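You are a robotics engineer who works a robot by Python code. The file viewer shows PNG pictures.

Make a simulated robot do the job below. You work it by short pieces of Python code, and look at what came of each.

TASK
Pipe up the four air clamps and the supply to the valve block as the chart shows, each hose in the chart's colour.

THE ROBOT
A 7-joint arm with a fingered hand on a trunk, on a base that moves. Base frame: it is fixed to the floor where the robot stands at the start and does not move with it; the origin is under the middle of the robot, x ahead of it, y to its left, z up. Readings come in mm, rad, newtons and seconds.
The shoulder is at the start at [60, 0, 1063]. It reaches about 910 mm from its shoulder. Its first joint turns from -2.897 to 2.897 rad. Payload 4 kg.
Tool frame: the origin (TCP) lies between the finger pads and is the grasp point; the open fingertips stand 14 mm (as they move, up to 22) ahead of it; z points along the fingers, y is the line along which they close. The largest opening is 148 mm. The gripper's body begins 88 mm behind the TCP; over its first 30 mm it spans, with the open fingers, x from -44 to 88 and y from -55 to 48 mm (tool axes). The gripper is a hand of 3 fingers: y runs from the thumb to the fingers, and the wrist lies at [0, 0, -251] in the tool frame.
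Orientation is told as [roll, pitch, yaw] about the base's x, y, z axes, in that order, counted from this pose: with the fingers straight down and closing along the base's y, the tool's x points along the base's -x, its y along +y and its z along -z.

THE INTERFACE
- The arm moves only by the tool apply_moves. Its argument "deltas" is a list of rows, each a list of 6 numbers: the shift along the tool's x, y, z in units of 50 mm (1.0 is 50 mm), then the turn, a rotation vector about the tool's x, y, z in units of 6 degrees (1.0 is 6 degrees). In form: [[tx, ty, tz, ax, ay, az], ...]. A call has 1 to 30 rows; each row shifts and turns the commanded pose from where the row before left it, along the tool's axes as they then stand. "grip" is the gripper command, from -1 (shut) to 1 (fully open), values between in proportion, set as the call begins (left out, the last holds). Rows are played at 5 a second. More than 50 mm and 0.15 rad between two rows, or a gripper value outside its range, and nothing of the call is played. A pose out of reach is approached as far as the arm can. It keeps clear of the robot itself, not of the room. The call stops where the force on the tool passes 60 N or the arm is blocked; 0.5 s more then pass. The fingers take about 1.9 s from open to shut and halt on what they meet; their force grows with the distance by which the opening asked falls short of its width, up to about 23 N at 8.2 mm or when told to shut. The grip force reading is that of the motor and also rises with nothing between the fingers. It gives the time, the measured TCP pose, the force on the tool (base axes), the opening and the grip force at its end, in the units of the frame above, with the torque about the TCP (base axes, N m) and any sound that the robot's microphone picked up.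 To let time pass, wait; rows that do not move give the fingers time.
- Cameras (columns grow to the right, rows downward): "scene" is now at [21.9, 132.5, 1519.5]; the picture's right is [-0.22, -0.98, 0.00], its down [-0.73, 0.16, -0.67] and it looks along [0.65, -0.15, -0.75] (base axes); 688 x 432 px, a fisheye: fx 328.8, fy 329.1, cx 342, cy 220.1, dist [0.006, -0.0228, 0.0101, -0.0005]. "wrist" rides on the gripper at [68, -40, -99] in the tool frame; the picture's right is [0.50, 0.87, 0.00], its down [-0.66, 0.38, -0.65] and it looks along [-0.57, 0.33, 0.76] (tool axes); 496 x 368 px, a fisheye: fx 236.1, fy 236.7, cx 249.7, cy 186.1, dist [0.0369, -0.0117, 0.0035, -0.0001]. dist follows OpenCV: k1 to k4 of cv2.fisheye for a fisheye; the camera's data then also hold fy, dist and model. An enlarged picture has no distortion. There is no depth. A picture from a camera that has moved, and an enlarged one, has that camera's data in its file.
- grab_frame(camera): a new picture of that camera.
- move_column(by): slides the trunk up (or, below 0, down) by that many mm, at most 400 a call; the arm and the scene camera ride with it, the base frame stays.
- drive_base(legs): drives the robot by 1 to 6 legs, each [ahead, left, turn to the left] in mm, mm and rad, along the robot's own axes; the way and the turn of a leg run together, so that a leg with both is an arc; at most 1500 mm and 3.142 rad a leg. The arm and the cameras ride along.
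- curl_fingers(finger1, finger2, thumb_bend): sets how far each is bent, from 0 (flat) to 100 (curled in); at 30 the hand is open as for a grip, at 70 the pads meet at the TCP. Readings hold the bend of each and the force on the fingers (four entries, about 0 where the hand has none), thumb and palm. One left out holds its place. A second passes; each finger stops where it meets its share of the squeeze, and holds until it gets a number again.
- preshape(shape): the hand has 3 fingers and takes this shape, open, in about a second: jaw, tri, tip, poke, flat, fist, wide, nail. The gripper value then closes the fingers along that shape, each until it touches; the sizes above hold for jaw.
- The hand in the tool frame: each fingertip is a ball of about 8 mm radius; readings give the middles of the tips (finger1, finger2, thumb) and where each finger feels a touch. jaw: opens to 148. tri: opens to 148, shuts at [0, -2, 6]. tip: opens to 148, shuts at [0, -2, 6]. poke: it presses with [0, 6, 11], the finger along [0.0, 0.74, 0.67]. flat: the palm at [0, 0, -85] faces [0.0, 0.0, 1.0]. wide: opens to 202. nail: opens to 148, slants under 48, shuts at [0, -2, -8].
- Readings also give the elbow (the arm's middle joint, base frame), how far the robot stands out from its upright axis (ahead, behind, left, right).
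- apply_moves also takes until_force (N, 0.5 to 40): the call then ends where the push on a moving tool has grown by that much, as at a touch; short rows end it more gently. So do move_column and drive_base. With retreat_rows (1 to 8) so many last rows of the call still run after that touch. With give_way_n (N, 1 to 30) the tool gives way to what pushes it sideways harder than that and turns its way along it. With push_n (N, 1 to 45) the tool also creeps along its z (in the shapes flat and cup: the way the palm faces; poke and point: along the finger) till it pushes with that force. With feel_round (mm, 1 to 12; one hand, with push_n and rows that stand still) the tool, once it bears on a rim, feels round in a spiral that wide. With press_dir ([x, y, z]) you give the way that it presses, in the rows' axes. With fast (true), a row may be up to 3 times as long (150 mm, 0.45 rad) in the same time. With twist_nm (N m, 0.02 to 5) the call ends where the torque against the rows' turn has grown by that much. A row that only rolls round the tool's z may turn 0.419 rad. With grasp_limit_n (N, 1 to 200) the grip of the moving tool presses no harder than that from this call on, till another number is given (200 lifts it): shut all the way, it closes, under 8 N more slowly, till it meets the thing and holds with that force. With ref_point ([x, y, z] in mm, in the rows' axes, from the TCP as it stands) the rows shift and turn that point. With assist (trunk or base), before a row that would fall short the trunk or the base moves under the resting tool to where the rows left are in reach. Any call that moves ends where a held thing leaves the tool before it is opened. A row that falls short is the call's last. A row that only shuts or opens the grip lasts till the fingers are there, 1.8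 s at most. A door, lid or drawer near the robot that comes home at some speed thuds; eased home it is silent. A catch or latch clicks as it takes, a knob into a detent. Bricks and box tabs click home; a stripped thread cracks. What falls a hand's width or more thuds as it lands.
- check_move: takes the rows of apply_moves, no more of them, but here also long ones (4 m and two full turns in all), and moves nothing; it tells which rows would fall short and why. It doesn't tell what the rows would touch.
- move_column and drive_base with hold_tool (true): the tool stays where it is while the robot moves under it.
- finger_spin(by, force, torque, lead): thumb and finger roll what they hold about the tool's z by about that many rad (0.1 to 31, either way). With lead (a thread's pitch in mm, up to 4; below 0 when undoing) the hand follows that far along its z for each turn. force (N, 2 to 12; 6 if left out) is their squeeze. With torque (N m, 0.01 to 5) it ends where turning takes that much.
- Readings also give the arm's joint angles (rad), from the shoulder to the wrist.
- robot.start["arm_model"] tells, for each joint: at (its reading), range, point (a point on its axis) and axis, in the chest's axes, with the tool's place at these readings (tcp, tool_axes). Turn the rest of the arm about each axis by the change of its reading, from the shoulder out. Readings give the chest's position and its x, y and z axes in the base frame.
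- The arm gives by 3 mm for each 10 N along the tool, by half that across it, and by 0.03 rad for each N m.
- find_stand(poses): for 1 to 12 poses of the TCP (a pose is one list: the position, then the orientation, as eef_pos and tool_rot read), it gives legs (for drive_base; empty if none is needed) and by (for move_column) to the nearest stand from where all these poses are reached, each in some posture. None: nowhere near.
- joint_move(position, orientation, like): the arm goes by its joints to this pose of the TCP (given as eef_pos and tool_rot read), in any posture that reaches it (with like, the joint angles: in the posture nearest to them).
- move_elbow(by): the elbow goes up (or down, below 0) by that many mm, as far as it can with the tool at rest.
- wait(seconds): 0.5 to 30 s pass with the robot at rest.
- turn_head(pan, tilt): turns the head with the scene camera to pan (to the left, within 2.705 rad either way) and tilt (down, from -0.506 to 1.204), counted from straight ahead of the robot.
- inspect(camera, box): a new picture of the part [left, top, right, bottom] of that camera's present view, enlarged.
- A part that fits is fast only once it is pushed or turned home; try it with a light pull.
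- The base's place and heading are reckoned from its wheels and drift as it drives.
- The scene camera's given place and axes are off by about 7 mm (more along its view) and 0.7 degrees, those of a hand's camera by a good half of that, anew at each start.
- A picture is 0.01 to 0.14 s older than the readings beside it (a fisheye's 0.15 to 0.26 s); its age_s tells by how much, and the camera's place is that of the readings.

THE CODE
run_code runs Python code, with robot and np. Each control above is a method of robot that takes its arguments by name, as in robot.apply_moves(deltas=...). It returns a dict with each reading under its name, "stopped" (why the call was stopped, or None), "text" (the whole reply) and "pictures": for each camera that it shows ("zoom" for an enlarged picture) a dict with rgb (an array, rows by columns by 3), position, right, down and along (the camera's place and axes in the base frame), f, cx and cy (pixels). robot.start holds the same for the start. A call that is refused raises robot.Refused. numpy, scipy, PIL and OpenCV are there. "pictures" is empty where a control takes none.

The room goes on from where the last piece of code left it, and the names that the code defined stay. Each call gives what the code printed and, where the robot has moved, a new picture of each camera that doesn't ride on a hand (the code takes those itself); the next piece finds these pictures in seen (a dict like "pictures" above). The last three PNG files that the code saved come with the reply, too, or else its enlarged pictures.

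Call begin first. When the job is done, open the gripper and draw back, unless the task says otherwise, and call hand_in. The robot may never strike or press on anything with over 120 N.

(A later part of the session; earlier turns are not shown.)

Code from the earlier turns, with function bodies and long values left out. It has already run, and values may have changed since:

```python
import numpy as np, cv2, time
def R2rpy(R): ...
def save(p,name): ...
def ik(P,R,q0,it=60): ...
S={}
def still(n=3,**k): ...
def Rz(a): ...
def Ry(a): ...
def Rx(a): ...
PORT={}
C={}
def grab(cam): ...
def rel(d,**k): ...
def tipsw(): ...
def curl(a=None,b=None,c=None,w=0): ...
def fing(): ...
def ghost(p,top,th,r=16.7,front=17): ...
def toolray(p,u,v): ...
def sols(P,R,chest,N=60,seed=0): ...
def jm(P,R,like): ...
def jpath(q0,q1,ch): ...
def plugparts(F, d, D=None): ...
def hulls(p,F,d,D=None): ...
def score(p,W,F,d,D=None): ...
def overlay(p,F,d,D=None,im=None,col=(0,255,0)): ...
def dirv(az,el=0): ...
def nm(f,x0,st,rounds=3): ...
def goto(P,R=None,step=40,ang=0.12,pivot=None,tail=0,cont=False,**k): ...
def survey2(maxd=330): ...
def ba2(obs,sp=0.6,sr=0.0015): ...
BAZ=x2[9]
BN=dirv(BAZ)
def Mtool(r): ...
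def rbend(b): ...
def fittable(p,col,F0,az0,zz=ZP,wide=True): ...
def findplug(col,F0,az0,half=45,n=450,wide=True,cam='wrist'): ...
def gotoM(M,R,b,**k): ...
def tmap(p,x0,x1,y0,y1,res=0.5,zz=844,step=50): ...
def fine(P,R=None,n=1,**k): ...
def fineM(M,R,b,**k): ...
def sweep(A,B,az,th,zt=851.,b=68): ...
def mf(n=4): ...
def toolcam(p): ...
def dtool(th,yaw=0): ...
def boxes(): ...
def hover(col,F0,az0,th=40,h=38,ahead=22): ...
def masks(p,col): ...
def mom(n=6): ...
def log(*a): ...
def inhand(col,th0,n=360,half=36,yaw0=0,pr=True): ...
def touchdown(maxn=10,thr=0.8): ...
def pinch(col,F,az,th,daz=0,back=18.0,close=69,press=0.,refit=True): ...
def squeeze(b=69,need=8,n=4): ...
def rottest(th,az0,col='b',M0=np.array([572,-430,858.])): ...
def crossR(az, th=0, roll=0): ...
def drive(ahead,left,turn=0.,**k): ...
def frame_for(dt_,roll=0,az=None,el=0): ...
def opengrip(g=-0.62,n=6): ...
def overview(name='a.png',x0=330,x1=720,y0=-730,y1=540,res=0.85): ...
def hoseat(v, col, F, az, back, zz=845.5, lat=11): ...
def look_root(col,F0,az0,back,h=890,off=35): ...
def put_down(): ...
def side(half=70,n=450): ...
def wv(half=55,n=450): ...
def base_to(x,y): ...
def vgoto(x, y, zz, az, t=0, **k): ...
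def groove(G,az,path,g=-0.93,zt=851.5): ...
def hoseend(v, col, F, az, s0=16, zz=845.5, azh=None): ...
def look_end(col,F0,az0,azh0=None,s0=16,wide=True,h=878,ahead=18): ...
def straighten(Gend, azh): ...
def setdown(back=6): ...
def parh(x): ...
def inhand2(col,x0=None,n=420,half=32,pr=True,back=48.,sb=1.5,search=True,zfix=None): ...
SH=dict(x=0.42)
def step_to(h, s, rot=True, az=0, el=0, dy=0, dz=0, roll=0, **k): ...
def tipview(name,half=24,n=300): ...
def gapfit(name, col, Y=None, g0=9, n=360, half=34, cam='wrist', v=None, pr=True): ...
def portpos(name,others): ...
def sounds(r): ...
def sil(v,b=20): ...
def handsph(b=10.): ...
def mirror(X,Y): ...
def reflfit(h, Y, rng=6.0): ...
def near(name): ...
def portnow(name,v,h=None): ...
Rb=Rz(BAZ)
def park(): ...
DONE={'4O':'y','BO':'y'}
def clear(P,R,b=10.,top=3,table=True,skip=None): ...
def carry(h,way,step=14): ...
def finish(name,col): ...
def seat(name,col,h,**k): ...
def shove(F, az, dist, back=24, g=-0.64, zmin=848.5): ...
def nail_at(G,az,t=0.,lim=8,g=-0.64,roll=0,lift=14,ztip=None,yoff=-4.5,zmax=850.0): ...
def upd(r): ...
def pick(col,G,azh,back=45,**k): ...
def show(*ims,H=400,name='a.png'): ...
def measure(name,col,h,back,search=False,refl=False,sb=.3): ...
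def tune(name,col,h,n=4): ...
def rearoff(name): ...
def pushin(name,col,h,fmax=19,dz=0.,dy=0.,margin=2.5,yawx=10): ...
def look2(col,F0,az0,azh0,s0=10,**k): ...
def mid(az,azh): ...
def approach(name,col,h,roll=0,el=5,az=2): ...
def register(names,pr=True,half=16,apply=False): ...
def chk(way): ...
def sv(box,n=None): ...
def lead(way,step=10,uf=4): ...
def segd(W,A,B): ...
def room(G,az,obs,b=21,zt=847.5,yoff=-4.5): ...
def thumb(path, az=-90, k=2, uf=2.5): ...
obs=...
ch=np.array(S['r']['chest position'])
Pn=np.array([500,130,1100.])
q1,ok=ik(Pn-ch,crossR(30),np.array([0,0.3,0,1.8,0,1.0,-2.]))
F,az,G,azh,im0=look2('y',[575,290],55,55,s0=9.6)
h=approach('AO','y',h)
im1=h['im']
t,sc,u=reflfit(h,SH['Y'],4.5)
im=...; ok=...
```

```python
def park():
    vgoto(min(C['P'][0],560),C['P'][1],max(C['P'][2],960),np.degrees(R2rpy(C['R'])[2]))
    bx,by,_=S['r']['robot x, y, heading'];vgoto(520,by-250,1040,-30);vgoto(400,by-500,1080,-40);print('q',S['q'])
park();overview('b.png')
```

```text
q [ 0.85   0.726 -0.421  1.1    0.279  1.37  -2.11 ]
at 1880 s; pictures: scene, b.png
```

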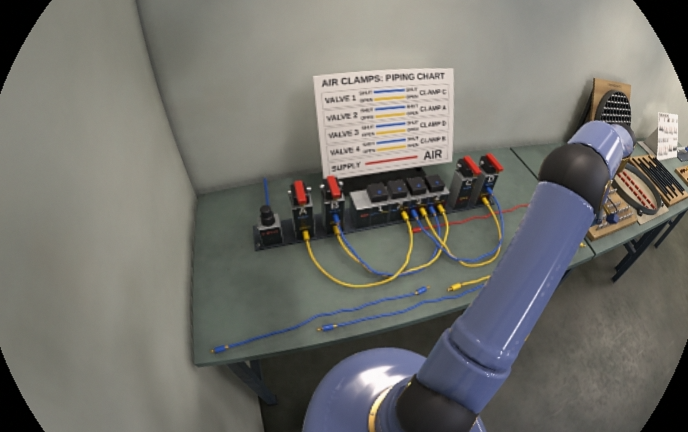

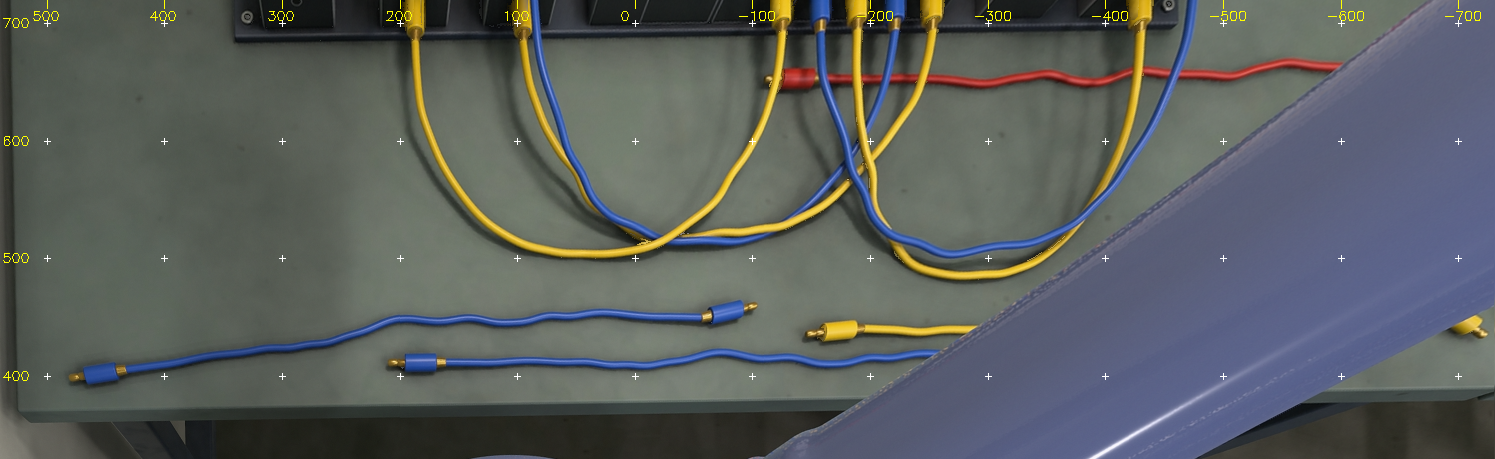

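```python
vgoto(470,-60,980,-88)
F,az,G,azh,im0=look2('b',[453,-85],-78,-92,s0=9.4)
F=shove(F,mid(az,azh),-20,back=34,zmin=851.3)
F,az,G,azh,im1=look2('b',F,az,azh,s0=9.4)
print(room(G,mid(az,azh),{k:obs[k] for k in('loop','B4')}),S['q']);show(im0,im1)
```

```text
F [454.4 -75.9 847. ] az -77.6 q 0.79 G [448.1 -33.4 845.5] azh -91.3
  F [454.6 -74.7 847. ] az -77.2 q 0.75 G [448.2 -32.2 845.5] azh -91.0
  shove z [850.4 850.4 850.2]
  F [469.  -76.2 847. ] az -84.9 q 0.77 G [465.2 -32.9 845.5] azh -83.1
{'loop': 5.0, 'B4': 4.1} [ 0.042  0.538 -0.387  2.218  0.447  0.459 -0.778]
at 1894 s; pictures: scene, a.png
```

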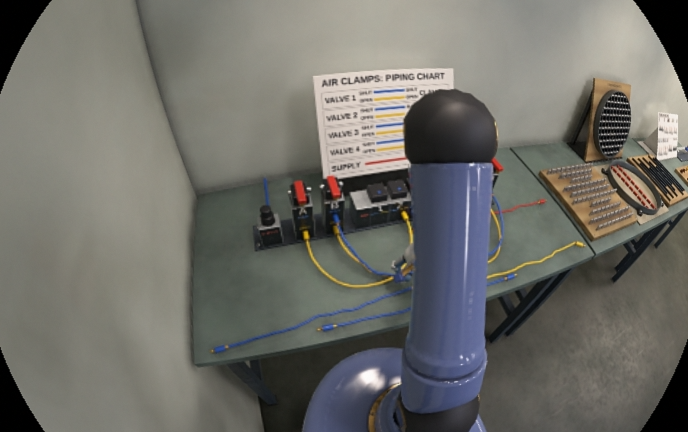

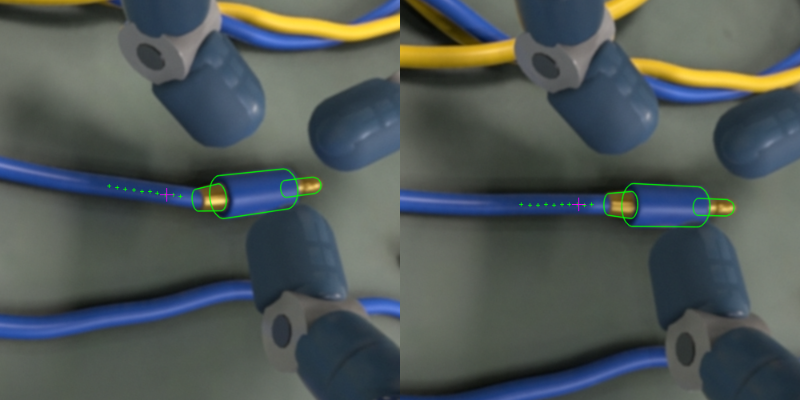

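```python
h,ok=pick('b',G,mid(az,azh),back=46,g=-0.63,lim=10);print(ok,S['r']['fingertips'],S['r']['finger forces'])
im1=h['im']
if ok:
    p=PORT['2S'];print(p)
    rel([0,0,32],step=8)
    carry(h,[([525,-115,912],-72),([590,-110,920],-48),([635,-78,915],-16,-8),([p[0]-34,p[1]+2,p[2]+8],1,-18)])
    print(register([n for n in near('2S') if n not in DONE],apply=True))
    h=approach('2S','b',h,roll=-18)
    show(im1,h['im'],grab('wrist')['rgb'])
else: show(im1)
```

```text
nail z [847.8 846.9 847.5] -> [848.8 848.5 847.5] w 5.4 lifted w 4.4 gf 7.2
  inhand F [-46.   -6.   -5.4] el -0.3 yaw -3.1 q 0.82 tip [-60.5  -6.8  -5.3] gf 7.2 0.3
True [[7.1, 5.3, -9.1], [-4.9, 5.4, -7.9], [-0.2, -12.2, -7.8]] [0.0, 0.3, 0.0, 0.0, 0.0, 0.0]
[687.207 -63.222 882.972]
  board shift [ 2.75  0.88 -0.03] ['2S', '1O'] [0.09 0.09]
[0. 0. 0.]
  tip-port [-5.5 -0.3  0.2] axis az 1.9 el 4.2 hand el -4.3 yaw -2.8 back 44.5 q 0.89 ring 0.80 refl -2.00 (37)
  tip-port [-4.5  0.2  0.5] axis az 2.0 el 3.5 hand el -4.9 yaw -2.4 back 44.3 q 0.89 ring 0.77 refl -0.25 (27)
at 1918 s; pictures: scene, a.png
```

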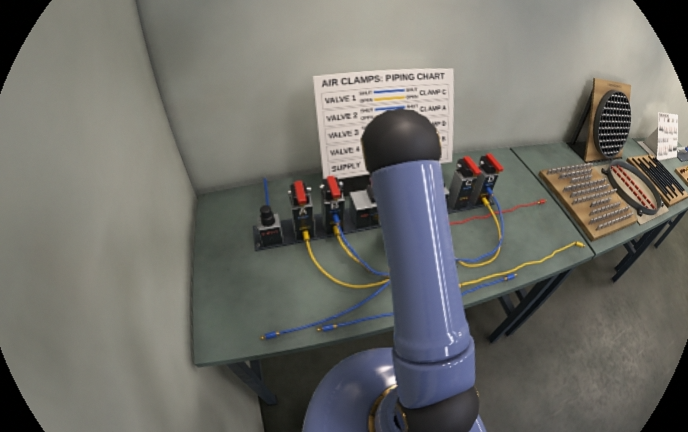

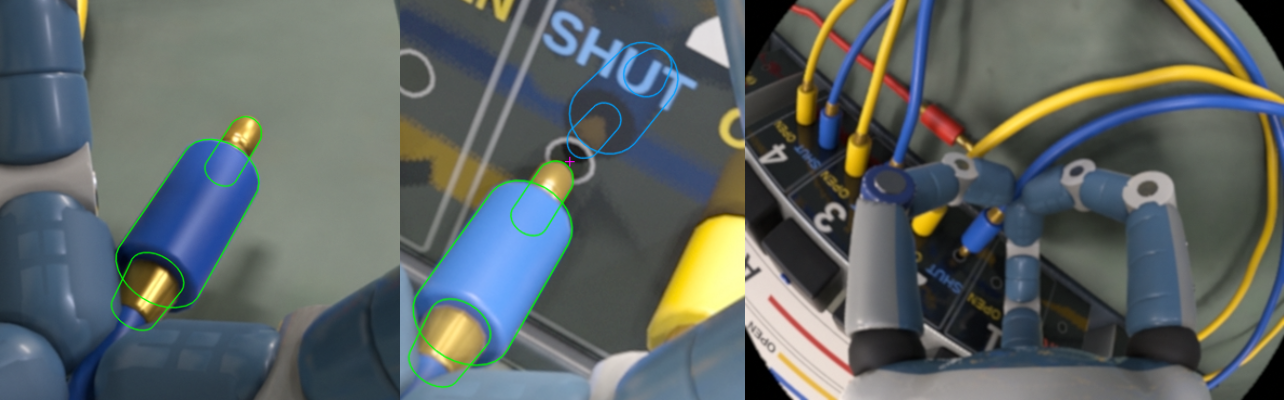

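```python
ok,im=seat('2S','b',h)
print(ok)
show(im)
if ok: park();overview('b.png')
```

```text
Traceback (most recent call last):
  File "code179", line 1, in <module>
    ok,im=seat('2S','b',h)
          ~~~~^^^^^^^^^^^^
  File "code100", line 12, in seat
    ok=pushin(name,col,h,**k)
AssertionError: [(-0.1, 'plug2O', (0, -32, -14))]
at 1918 s; pictures: none, as the robot has not moved
```

```python
def leantab(name,h,roll=None,yawx=10):
    R0_=C['R'] if roll is None else frame_for(h['d'],roll=roll,az=BAZ+2,el=5)
    Q=h['F']-34*h['d']
    for tilt in (0,4,8,12,16,20):
        R=Rb@Rz(min(tilt*0.7,yawx))@Ry(-tilt)@Rb.T@R0_;P=PORT[name]+Rb@np.r_[15.5-48.5,0,0]-R@Q
        print(roll,tilt,clear(P,R,b=10,table=False,top=2))
print(h['F'],h['d']);leantab('2S',h);leantab('2S',h,-23)
```

```text
[-43.607  -7.164  -5.002] [-0.995 -0.042  0.086]
None 0 [(-6.8, 'block', (-45, 26, -41)), (3.4, 'plug2O', (0, -32, -14))]
None 4 [(-2.8, 'block', (-45, 26, -41)), (2.6, 'plug2O', (0, -32, -14))]
None 8 [(1.4, 'block', (-45, 26, -41)), (1.7, 'plug2O', (0, -32, -14))]
None 12 [(0.7, 'plug2O', (0, -32, -14)), (5.8, 'block', (-45, 26, -41))]
None 16 [(0.0, 'plug2O', (0, -32, -14)), (9.3, 'block', (-45, 26, -41))]
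None 20 [(-0.0, 'plug2O', (0, -32, -14)), (11.6, 'block', (-45, 26, -41))]
-23 0 [(-6.4, 'block', (-45, 26, -41)), (5.3, 'plug2O', (0, -32, -14))]
-23 4 [(-2.5, 'block', (-45, 26, -41)), (4.6, 'plug2O', (0, -32, -14))]
-23 8 [(1.6, 'block', (-45, 26, -41)), (3.7, 'plug2O', (0, -32, -14))]
-23 12 [(2.7, 'plug2O', (0, -32, -14)), (5.9, 'block', (-45, 26, -41))]
-23 16 [(2.1, 'plug2O', (0, -32, -14)), (9.2, 'block', (-45, 26, -41))]
-23 20 [(2.0, 'plug2O', (0, -32, -14)), (11.3, 'block', (-45, 26, -41))]
at 1918 s; pictures: none, as the robot has not moved
```

```python
def relign(name,col,h,roll,el=5,az=2):
    step_to(h,9,el=el,az=az,roll=roll);h=measure(name,col,h,h['back']);step_to(h,5,rot=False);return tune(name,col,h)
def good(h):
    t,sc,u=reflfit(h,SH['Y'],4.5);print('  check',t,sc,h['e'].round(1));return sc>17 and abs(t)<1.3 and np.hypot(*h['e'][1:])<1.0
h=relign('2S','b',h,-24);im1=h['im']
if good(h):
    ok,im=seat('2S','b',h);print(ok);show(im1,im)
    if ok: park();overview('b.png')
else: show(im1)
```

```text
tip-port [-2.9 -0.7 -0.4] axis az 2.4 el 4.7 hand el -5.0 yaw -2.0 back 45.8 q 0.88 ring 0.76 refl 2.00 (27)
  check 0.0 27.291716 [-2.9 -0.7 -0.4]
   lean 8 -0.5:-0.0 1.5:-0.1 3:-0.1 4.2:-0.2 5.4:1.0 6.6:2.2 7.2:1.9 7.8:3.1 8.4:3.2 9.9:2.7 11.4:3.0 12.9:4.5 14.4:5.5 15.9:6.7 17.4:8.2 18.9:10.9 19.9:10.4 20.9:9.1 ['heard: snap']
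  pull [-5.9, -3.9, -1.7, 0.8, 2.6]
  gap -1.0 az 1.8 el 2.6 [-0.9  0. ]
  DONE ['4O', 'BO', '4S', 'BS', '3O', 'DO', '3S', 'DS', '2O', 'AO', '2S']
True
q [ 1.045  0.695 -0.051  1.107  0.031  1.337 -1.967]
at 1961 s; pictures: scene, a.png, b.png
```

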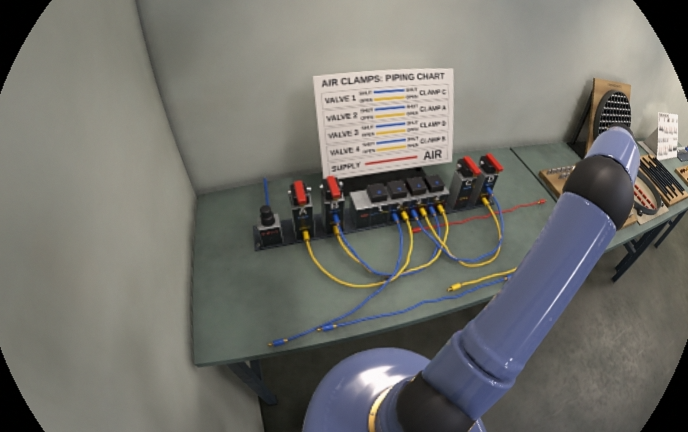

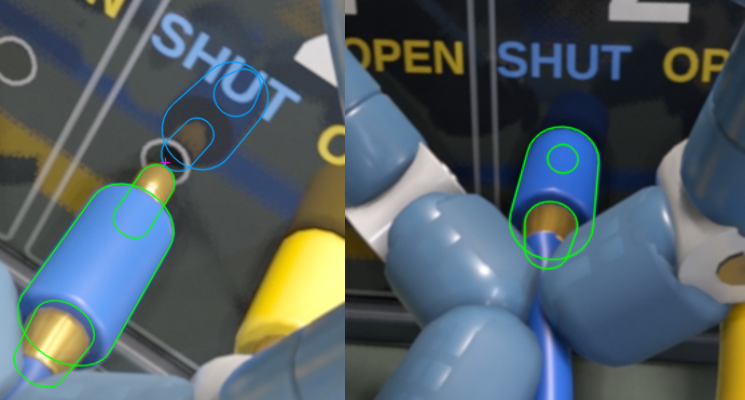

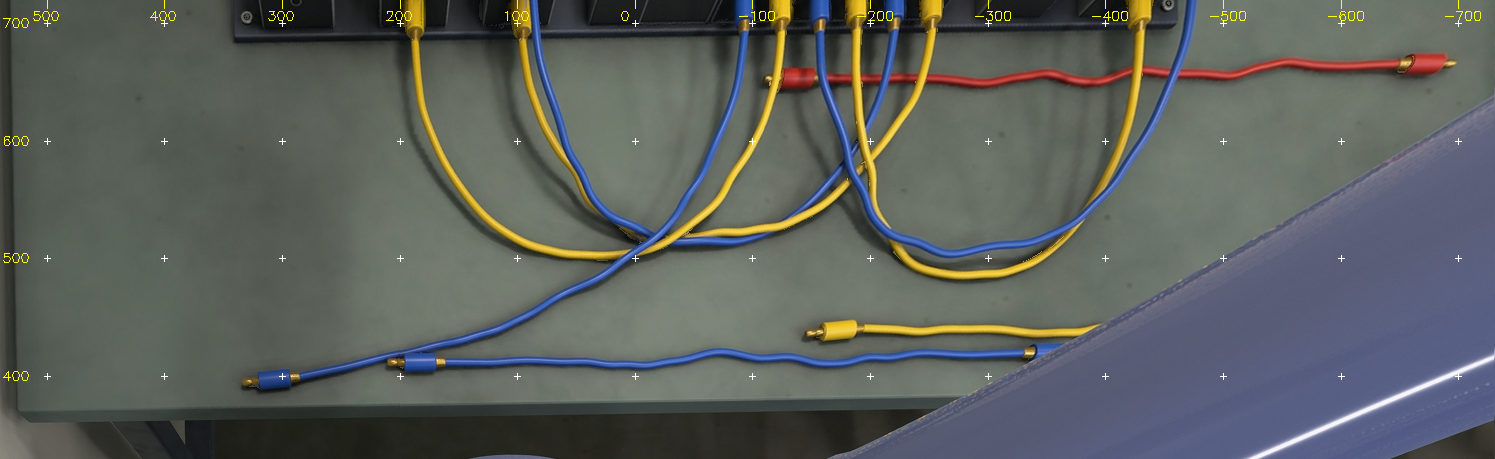

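```python
vgoto(520,-100,1040,-60);vgoto(490,330,950,-90);r=still(10,grip=1)
im=tmap(grab('wrist'),350,520,160,380,res=0.35,zz=846);save(im,'a.png');print(S['q'])
```

```text
[-0.497  0.476  0.122  1.936 -0.086  0.735  0.663]
at 1970 s; pictures: scene, a.png
```

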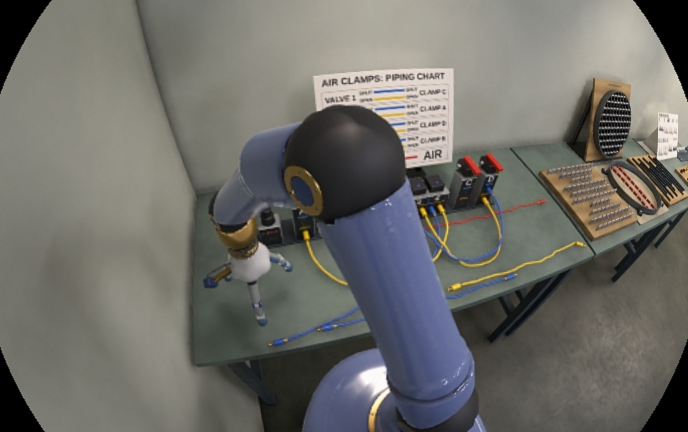

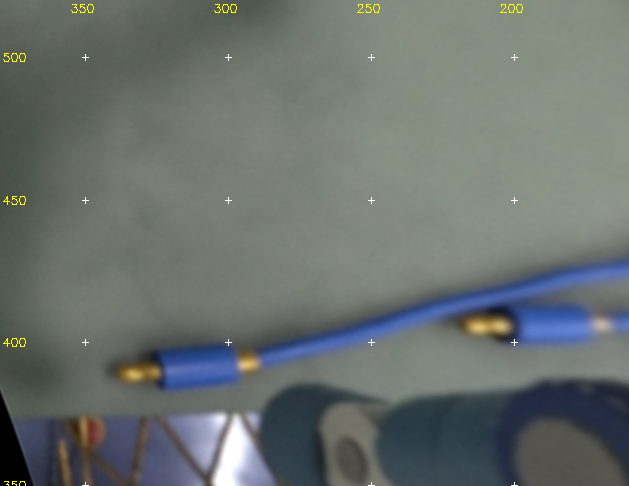

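```python
thumb([(377,295,850),(385,295,849.5),(430,300,849.5),(480,300,849.5),(520,293,849.5),(490,298,849.5)],az=-90)
vgoto(540,380,960,-90)
im=tmap(grab('wrist'),380,620,160,400,res=0.4,zz=846);save(im,'a.png');print(S['q'])
```

```text
land [378.  293.2 851.4] None
[-0.545  0.628  0.115  1.616 -0.091  0.901  0.688]
at 1991 s; pictures: scene, a.png
```

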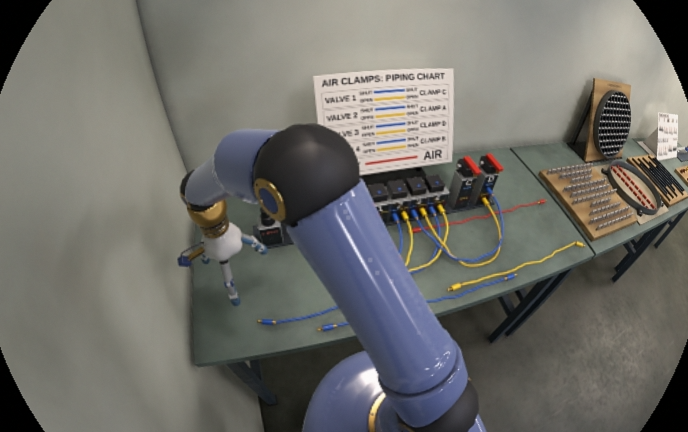

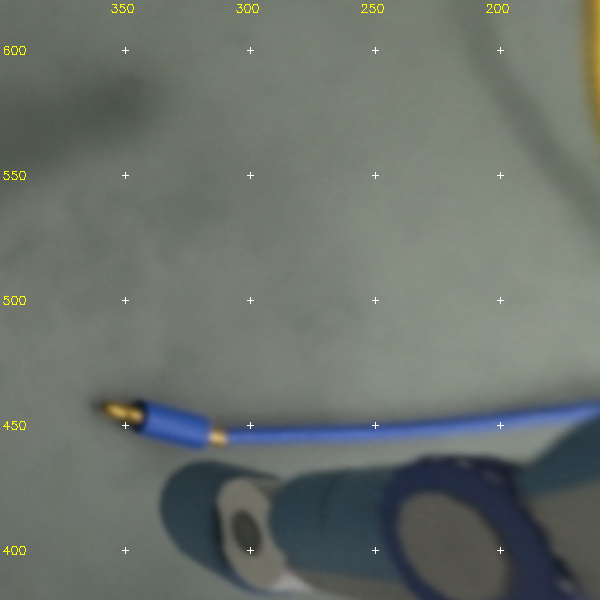

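```python
still(8,grip=-0.6);vgoto(520,320,970,0);vgoto(455,310,950,84)
F,az,G,azh,im0=look2('b',[454,342],75,92,s0=9.4)
if abs(az-azh)>9:
    d=30*np.sin(np.radians(az-azh))
    F=shove(F,az,d,back=4)
    F,az,G,azh,im1=look2('b',F,azh,azh,s0=9.4)
    show(im0,im1)
else: show(im0)
print(S['q'])
```

```text
F [453.6 343.7 847. ] az 74.9 q 0.50 G [445.6 301.5 845.5] azh 91.8
  shove z [849.5 849.1 849.1]
  F [443.5 344.9 847. ] az 80.1 q 0.70 G [438.9 302.1 845.5] azh 95.0
[-0.052  0.681  0.707  2.108 -0.768  0.632 -1.883]
at 2012 s; pictures: scene, a.png
```

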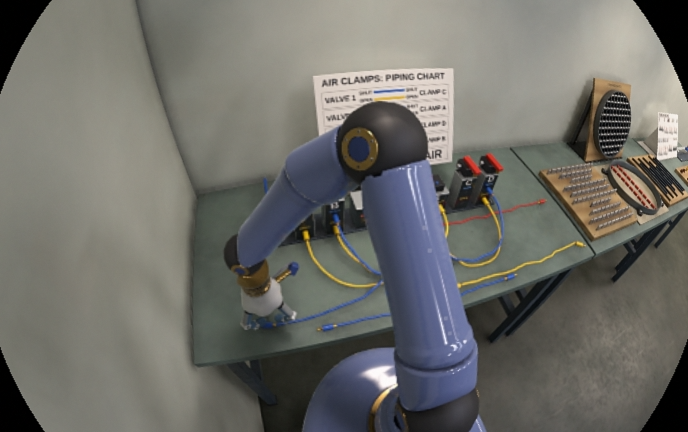

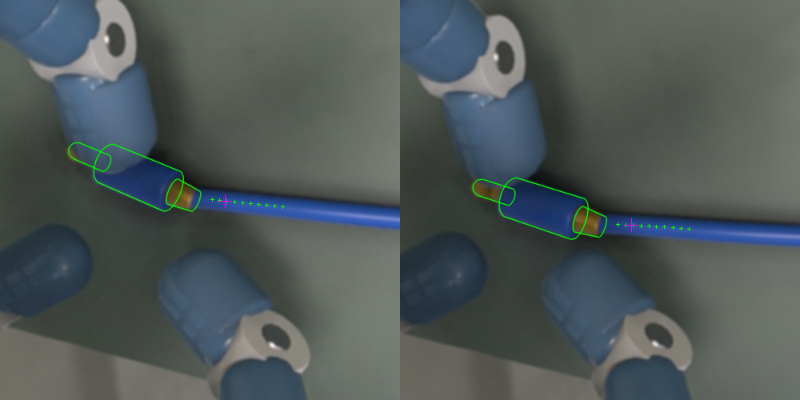

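```python
h,ok=pick('b',G,85,back=46,g=-0.63,lim=10);print(ok,S['r']['fingertips'],S['r']['finger forces'],S['q'])
show(h['im'])
```

```text
nail z [849.  848.9 848.4] -> [849.6 848.  848.5] w 5.4 lifted w 5.3 gf 4.6
  inhand F [-46.2  -4.4  -1.4] el -7.4 yaw 1.7 q 0.81 tip [-60.6  -4.    0.5] gf 4.6 2.1
True [[6.7, 4.2, -9.3], [-3.5, 3.7, -7.7], [0.1, -14.2, -8.2]] [0.0, 2.1, 0.0, 0.0, 0.0, 0.1] [-0.098  0.675  0.621  2.176 -0.803  0.534 -1.721]
at 2022 s; pictures: scene, a.png
```

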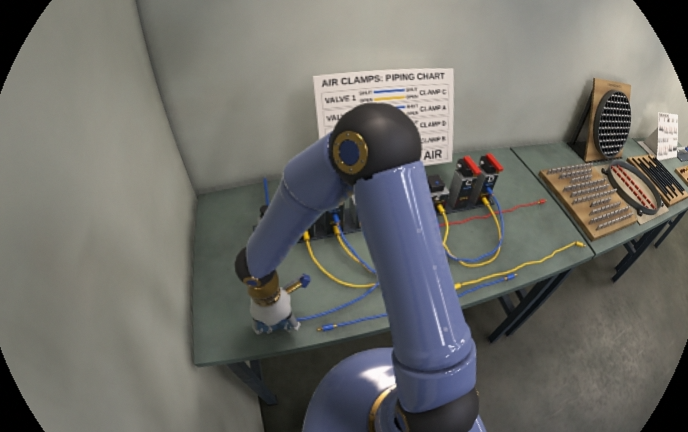

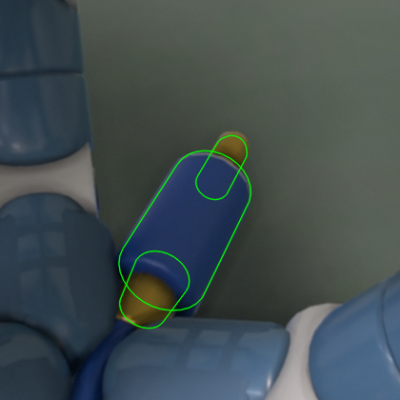

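```python
p=PORT['AS'];print(p)
rel([0,0,30],step=8)
carry(h,[([500,340,905],68),([580,280,928],40),([630,220,932],12),([p[0]-34,p[1],p[2]+6],1,0)])
print(register([n for n in near('AS') if n not in DONE],apply=True),SH['x'])
h['back']=45
h=approach('AS','b',h,roll=0,el=7)
good(h);print(clear(C['P'],C['R'],b=10,table=False),S['q'])
show(h['im'],grab('wrist')['rgb'])
```

```text
[686.002 197.626 922.972]
  board shift [-2.43  1.28 -1.23] ['AS', 'SUP', 'AIR'] [0.27 0.76 0.75]
[-2.428  1.276 -1.23 ] 0.0961210816317657
  tip-port [-7.4 -0.7  2.1] axis az 3.2 el 6.3 hand el -2.6 yaw 1.1 back 42.5 q 0.88 ring 0.78 refl -3.25 (21)
  clear [(5.1, 'hanA', (-26, 15, -103))]
  tip-port [-4.1 -0.7  0.5] axis az 2.9 el 6.0 hand el -2.9 yaw 0.8 back 41.8 q 0.85 ring 0.75 refl -1.00 (34)
  clear [(4.8, 'hanA', (-26, 15, -103))]
  tip-port [-4.4 -0.7  0.4] axis az 2.9 el 6.3 hand el -2.7 yaw 0.8 back 41.6 q 0.84 ring 0.76 refl -0.25 (34)
  check 0.0 33.57972 [-4.4 -0.7  0.4]
[(7.0, 'hanA', (-26, 15, -103)), (12.1, 'clA', (-45, 26, -41)), (12.8, 'padA', (-26, 15, -103))] [ 0.023  0.667  0.342  1.806 -0.435  0.585 -1.044]
at 2035 s; pictures: scene, a.png
```

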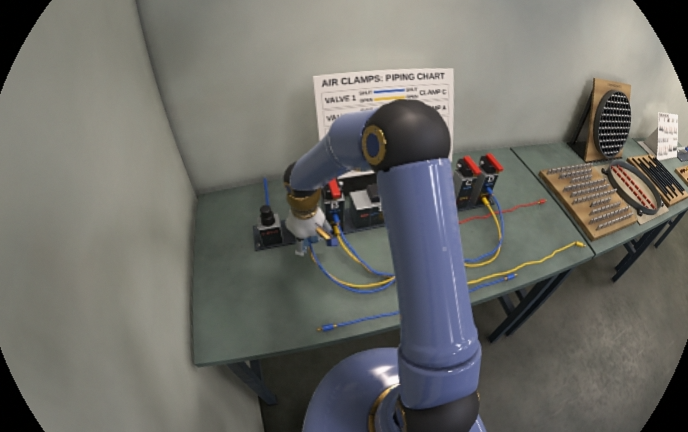

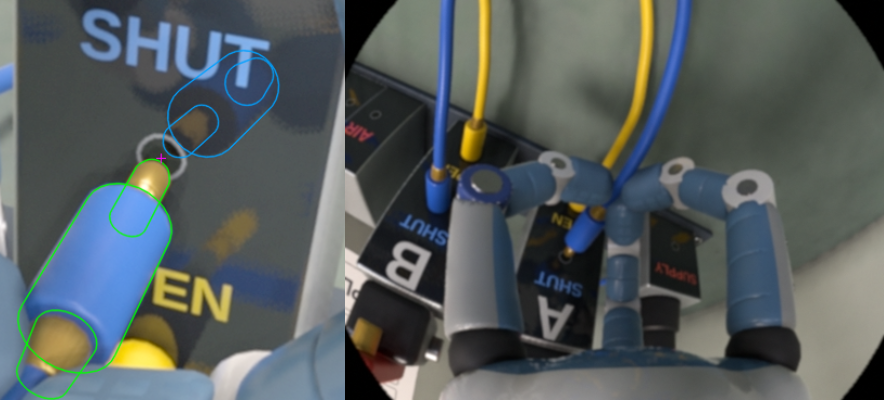

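```python
h=relign('AS','b',h,0,el=9.5);im1=h['im'];print(clear(C['P'],C['R'],b=10,table=False))
if good(h):
    ok,im=seat('AS','b',h,margin=5.5);print(ok);show(im1,im)
    if ok: park();overview('b.png')
else: show(im1)
```

```text
tip-port [-2.6  0.1  0.3] axis az 2.1 el 9.1 hand el -3.3 yaw 0.9 back 42.3 q 0.85 ring 0.73 refl 1.00 (25)
[(11.7, 'hanA', (-26, 15, -103)), (13.3, 'clA', (-45, 26, -41)), (17.3, 'padA', (-26, 15, -103))]
  check 0.0 25.082878 [-2.6  0.1  0.3]
   lean 10 -0.5:0.1 1.5:0.2 3:0.1 4.2:-0.0 5.4:0.2 6.6:1.9 7.2:2.6 7.8:2.9 8.4:3.3 9.9:4.5 11.4:2.7 12.9:4.5 14.4:7.7 15.9:9.5 17.4:11.2 18.9:10.1 19.9:8.8 ['heard: snap']
  pull [-5.8, -3.3, -0.1, 2.8]
  gap 0.4 az -2.4 el 4.0 [-0.3 -0.1]
  DONE ['4O', 'BO', '4S', 'BS', '3O', 'DO', '3S', 'DS', '2O', 'AO', '2S', 'AS']
True
q [ 1.127  0.7    0.096  1.103 -0.065  1.347 -1.922]
at 2077 s; pictures: scene, a.png, b.png
```

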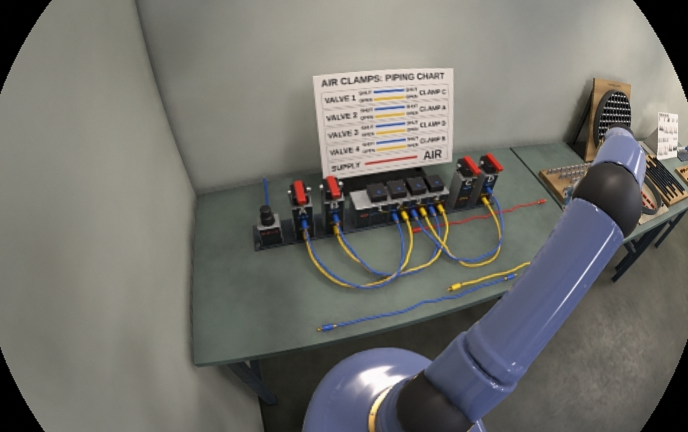

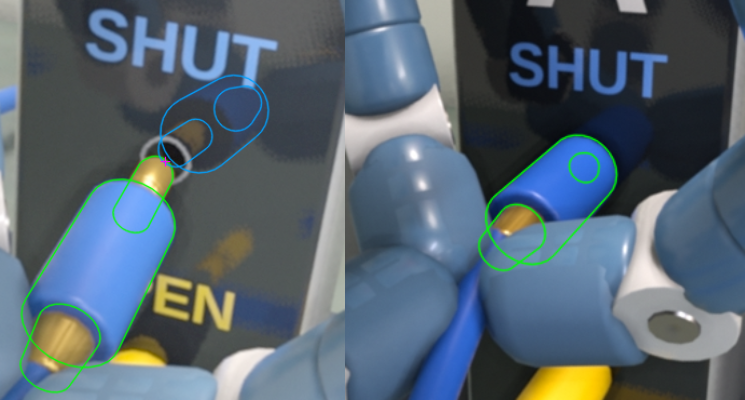

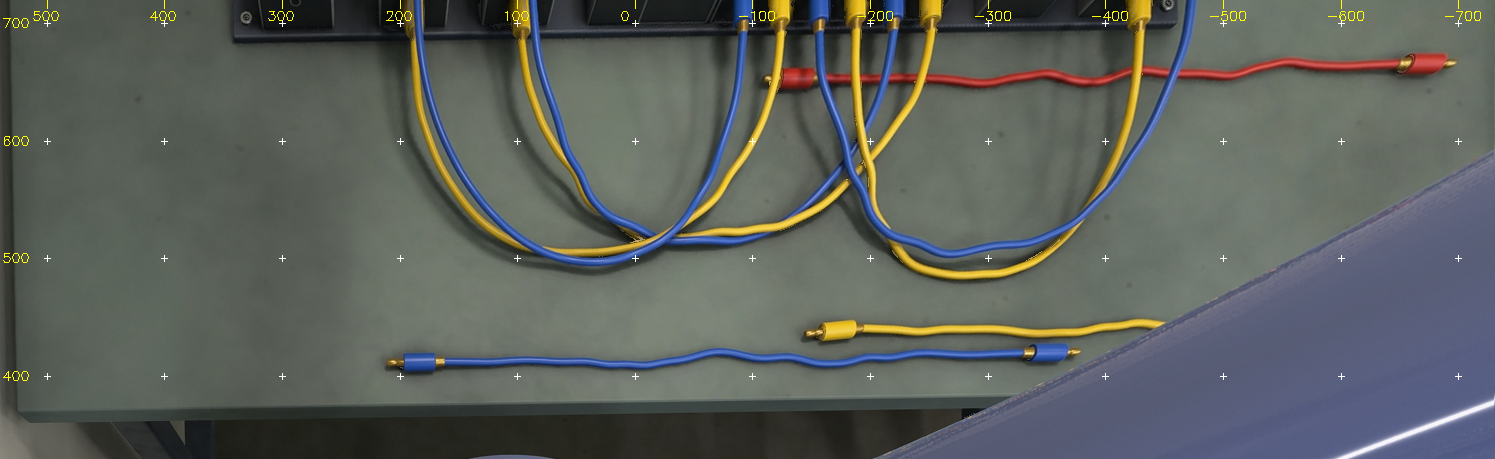

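```python
vgoto(500,-150,1060,-20)
base_to(70,-330)
vgoto(500,-180,1000,40);vgoto(450,-180,950,90)
F,az,G,azh,im0=look2('y',[434,-156],93,90,s0=9.6)
im=tmap(grab('wrist'),370,550,-270,-80,res=0.4,zz=846);show(im0,im);print(S['q'])
```

```text
base [69.1, -341.1, -0.004]  [501.0, 343.0, 323.0, 304.0]
  F [ 434.2 -147.5  847. ] az 96.0 q 0.46 G [ 437.5 -190.9  845.5] azh 91.2
  F [ 434.8 -148.2  847. ] az 95.7 q 0.71 G [ 438.  -191.7  845.5] azh 91.3
[ 0.054  0.576  0.627  2.246 -0.696  0.517 -2.04 ]
at 2089 s; pictures: scene, a.png
```

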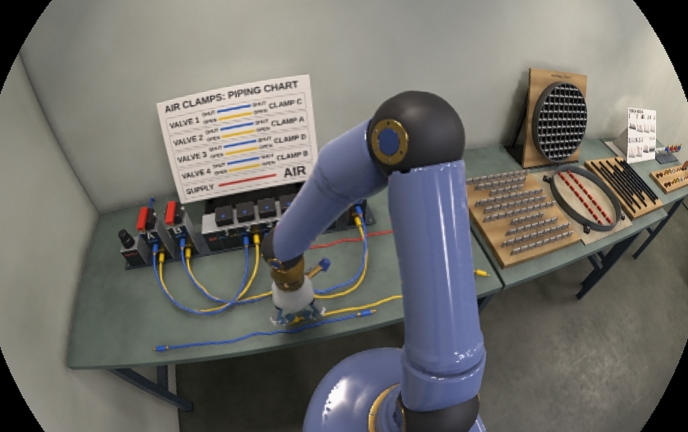

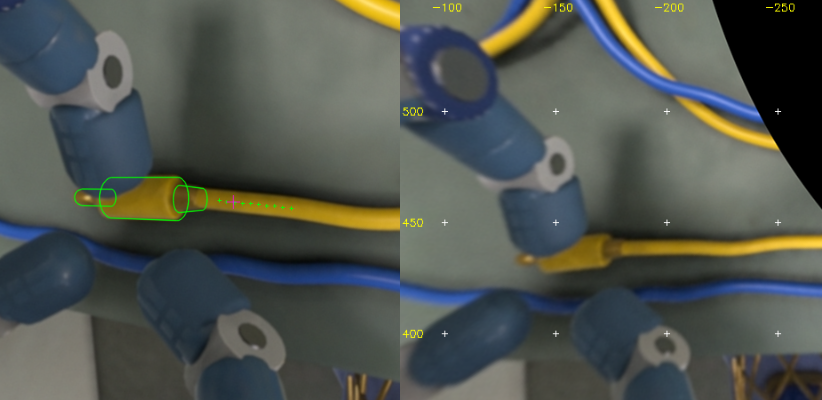

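```python
rel([0,0,50]);r=still(10,grip=1)
thumb([(426,-182,852),(432,-182,850),(447,-182,849.5)],az=85,k=0)
rel([0,0,40]);still(8,grip=-0.6)
F,az,G,azh,im0=look2('y',[457,-148],88,86,s0=9.6)
im=tmap(grab('wrist'),370,550,-270,-80,res=0.4,zz=846);show(im0,im);print(S['q'])
```

```text
land [ 427.7 -180.   851.8] None
  F [ 461.4 -150.6  847. ] az 84.1 q 0.85 G [ 456.7 -193.9  845.5] azh 85.4
[ 0.065  0.604  0.621  2.183 -0.684  0.543 -2.   ]
at 2107 s; pictures: scene, a.png
```

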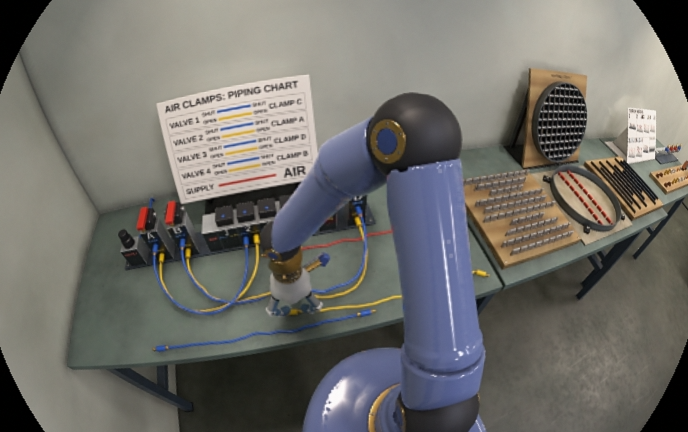

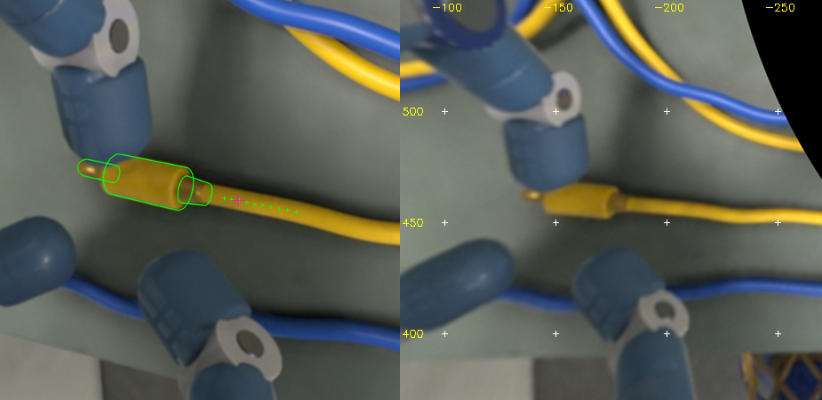

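```python
h,ok=pick('y',G,mid(az,azh),back=46,g=-0.63,lim=10);print(ok,S['r']['fingertips'],S['r']['finger forces'])
im1=h['im']
if ok:
    p=PORT['1O'];print(p)
    rel([0,0,35],step=8)
    carry(h,[([490,-60,918],82),([545,10,925],62),([610,5,922],28,-8),([p[0]-36,p[1]+2,p[2]+9],1,-20)])
    print(register([n for n in near('1O') if n not in DONE],apply=True),SH['x'])
    h=approach('1O','y',h,roll=-22);good(h)
    show(im1,h['im'],grab('wrist')['rgb'])
else: show(im1)
```

```text
nail z [848.5 848.5 848.2] -> [849.2 850.1 848.6] w 4.1 lifted w 4.0 gf 9.8
  inhand F [-47.3  -5.7  -7.2] el -1.2 yaw -2.4 q 0.93 tip [-61.8  -6.3  -6.9] gf 9.8 0.0
True [[8.9, 6.0, -8.7], [-5.7, 4.2, -9.6], [-0.3, -10.8, -8.1]] [0.1, 0.0, 0.0, 0.0, 0.0, 0.1]
[689.504 -32.347 882.972]
  board shift [-1.56 -1.26 -0.7 ] ['1O', '1S'] [0.12 0.12]
[0. 0. 0.] 0.0
  tip-port [-2.3  0.2 -2.2] axis az 2.4 el 5.6 hand el 5.2 yaw -3.2 back 48.8 q 0.94 ring 0.79 refl 4.00 (28)
  tip-port [-3.9  0.2  0.8] axis az 3.4 el 9.2 hand el 8.9 yaw -3.7 back 48.6 q 0.95 ring 0.75 refl -0.25 (39)
  tip-port [-3.2 -0.3 -0.2] axis az 2.0 el 10.0 hand el 9.1 yaw -5.3 back 49.9 q 0.94 ring 0.76 refl 2.00 (28)
  check 0.0 28.30402 [-3.2 -0.3 -0.2]
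at 2143 s; pictures: scene, a.png
```

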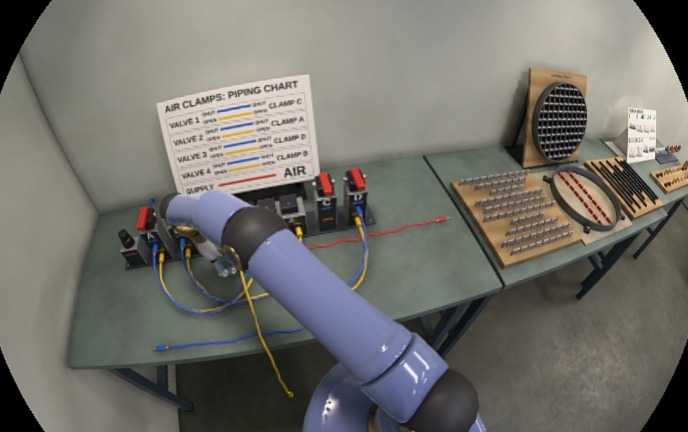

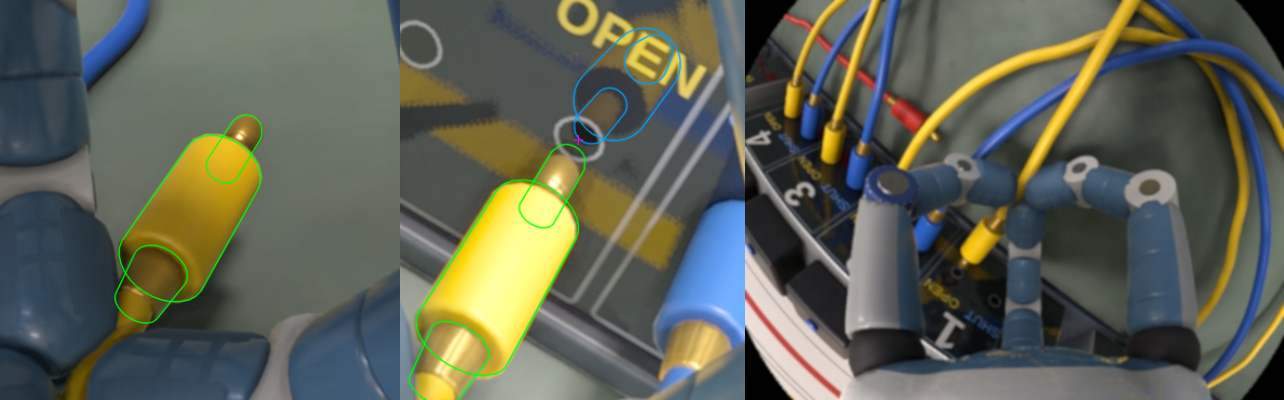

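```python
h=relign('1O','y',h,-22,el=4);im1=h['im'];print(clear(C['P'],C['R'],b=10,table=False));good(h);leantab('1O',h)
show(im1,sv([200,280,360,430]))
```

```text
tip-port [-3.2  0.7 -1.4] axis az 1.8 el 12.7 hand el 16.4 yaw -8.7 back 51.2 q 0.93 ring 0.80 refl 2.50 (21)
  tip-port [-4.3  1.5  3. ] axis az 4.0 el 18.9 hand el 22.9 yaw -9.3 back 52.2 q 0.91 ring 0.71 refl 2.25 (28)
  tip-port [-2.8  0.  -2.1] axis az 3.9 el 17.2 hand el 21.4 yaw -8.7 back 53.2 q 0.94 ring 0.83 refl 2.25 (25)
  tip-port [-4.8  0.5  2.7] axis az 4.2 el 19.0 hand el 23.1 yaw -9.2 back 52.7 q 0.92 ring 0.74 refl -1.00 (26)
[(8.9, 'block', (-45, 26, -41)), (20.1, 'plug2S', (0, -32, -14)), (22.4, 'sol', (-38, 22, -72))]
  check 0.0 25.65713 [-4.8  0.5  2.7]
None 0 [(-7.9, 'block', (-45, 26, -41)), (7.4, 'sol', (-42, 24, -57))]
None 4 [(-4.1, 'block', (-45, 26, -41)), (10.6, 'sol', (-42, 24, -57))]
None 8 [(-0.0, 'block', (-45, 26, -41)), (13.5, 'plug2S', (0, -24, -12))]
None 12 [(4.2, 'block', (-45, 26, -41)), (12.6, 'plug2S', (0, -24, -12))]
None 16 [(7.5, 'block', (-45, 26, -41)), (12.0, 'plug2S', (0, -24, -12))]
None 20 [(9.7, 'block', (-45, 26, -41)), (11.9, 'plug2S', (0, -24, -12))]
at 2155 s; pictures: scene, a.png
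```

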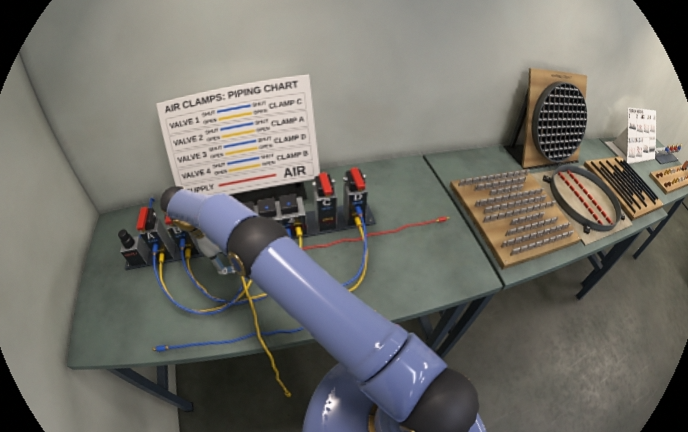

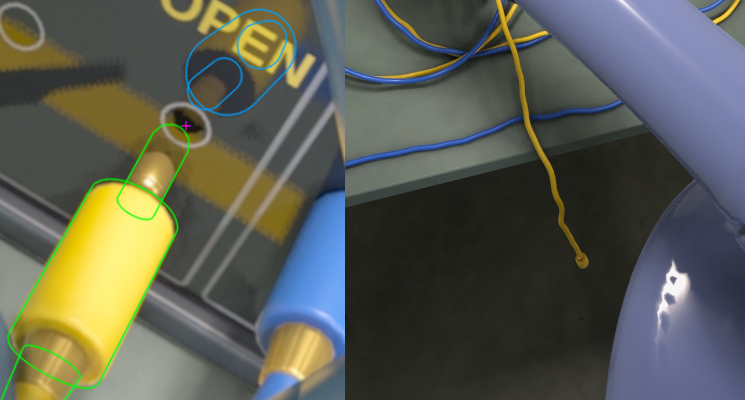

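```python
rel(-BN*8,step=4,tail=3)
MV=[50]
masks0=masks
def masks(p,col):
    W,_=masks0(p,col)
    if MV[0]>50:
        hsv=cv2.cvtColor(cv2.GaussianBlur(p['rgb'],(0,0),0.8),cv2.COLOR_RGB2HSV).astype(float);hh=hsv[...,0]*2
        W[(W>0)&(hh>20)&(hh<65)&(hsv[...,2]<MV[0])]=-0.6
    return W,None
MV[0]=125
h=dict(inhand2('y',x0=np.array([-47.3,-5.7,-7.2,-1.2,-2.4]),back=47,sb=1,half=40,n=520),back=47)
W=masks(h['t'],'y')[0];show(h['im'],np.dstack([((W+1)*127).astype(np.uint8)]*3))
print(S['R']@h['d'])
```

```text
inhand F [-47.1  -5.3 -10. ] el 3.2 yaw -2.7 q 0.80 tip [-61.5  -6.  -10.8] gf 10.4 0.0
[ 0.998  0.054 -0.033]
at 2157 s; pictures: scene, a.png
```

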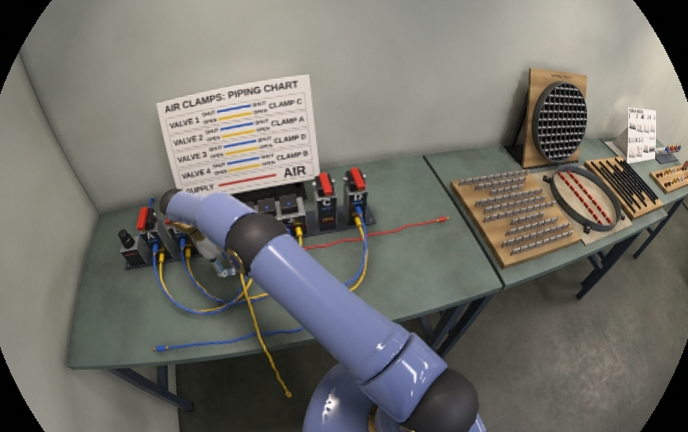

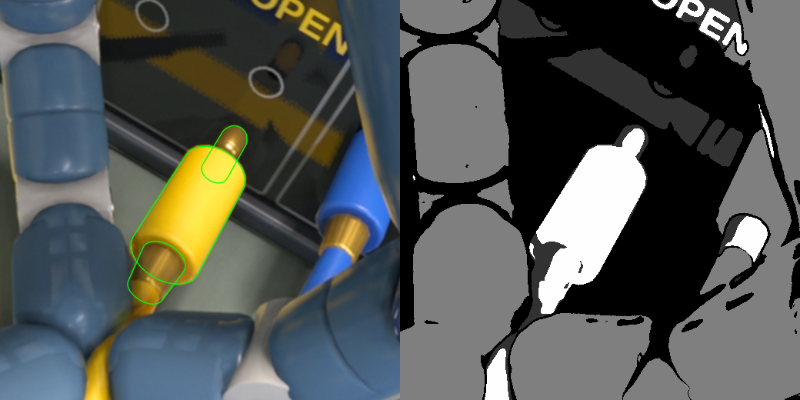

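```python
h=measure('1O','y',h,47);print(h['e'],h['x'])
step_to(h,11,el=5,az=2,roll=-22);h=measure('1O','y',h,47);print(h['e'],h['x'])
h=relign('1O','y',h,-22,el=5);good(h);print(clear(C['P'],C['R'],b=10,table=False))
show(h['im'])
```

```text
[-12.381  -1.089  -6.495] [-46.939  -5.378  -9.398   1.991  -2.81 ]
[-12.297  -0.224  -0.095] [-46.859  -5.179  -9.16    1.66   -2.686]
  tip-port [-3.5  0.8 -1.4] axis az 3.1 el 2.9 hand el -0.4 yaw -0.6 back 47.4 q 0.87 ring 0.78 refl 0.50 (31)
  tip-port [-4.1  1.3 -0.6] axis az 4.7 el 2.2 hand el -0.5 yaw 1.1 back 48.3 q 0.90 ring 0.77 refl 1.25 (41)
  tip-port [-3.4  1.1 -0.7] axis az 5.5 el 2.8 hand el 0.3 yaw 1.7 back 48.7 q 0.86 ring 0.77 refl 0.50 (34)
  tip-port [-2.6  0.5  0.3] axis az 6.0 el 2.9 hand el 0.7 yaw 2.1 back 47.4 q 0.89 ring 0.73 refl -1.75 (41)
  check 0.0 40.507584 [-2.6  0.5  0.3]
[(10.9, 'block', (-45, 26, -41)), (21.2, 'plug2S', (0, -24, -12)), (26.8, 'sol', (-42, 24, -57))]
at 2169 s; pictures: scene, a.png
```

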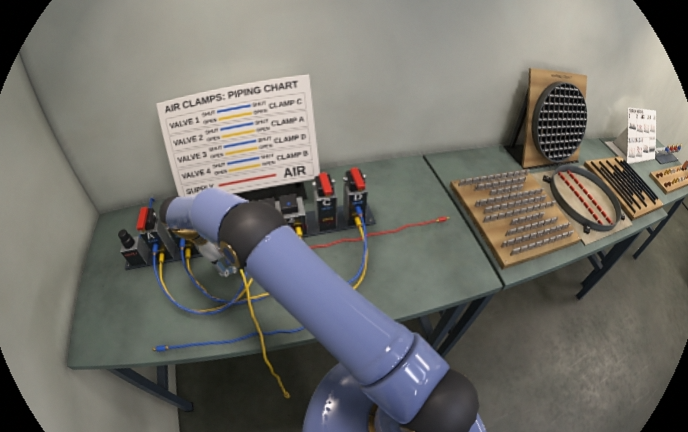

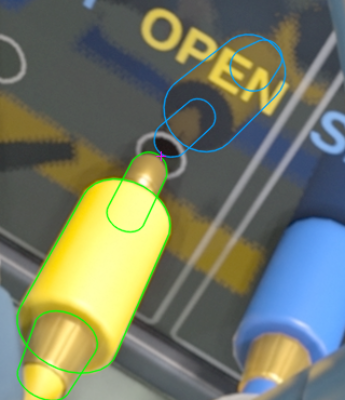

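```python
ok,im=seat('1O','y',h);print(ok);show(im)
MV[0]=50
if ok: park();overview('b.png',x0=230)
```

```text
NO SNAP end lean 11 -0.5:-0.0 1.5:-0.0 3:0.3 4.2:-0.2 5.4:0.5 6.6:2.7 7.2:1.7 7.8:2.4 8.4:2.5 9.9:2.9 11.4:5.0 12.9:4.3 14.4:5.4 15.9:7.1 17.4:8.1 18.9:8.2 19.9:8.3 20.9:8.8 21.9:8.2 22.9:9.3 23.9:8.6 24.9:8.7 25.9:7.9 [0.02, -0.08, -0.02] [0.0, 0.0, 0.0, 0.0, 0.0, 0.1]
  gap 1.9 az 3.6 el -13.8 [ 0.1 -0.6]
False
at 2198 s; pictures: scene, a.png
```

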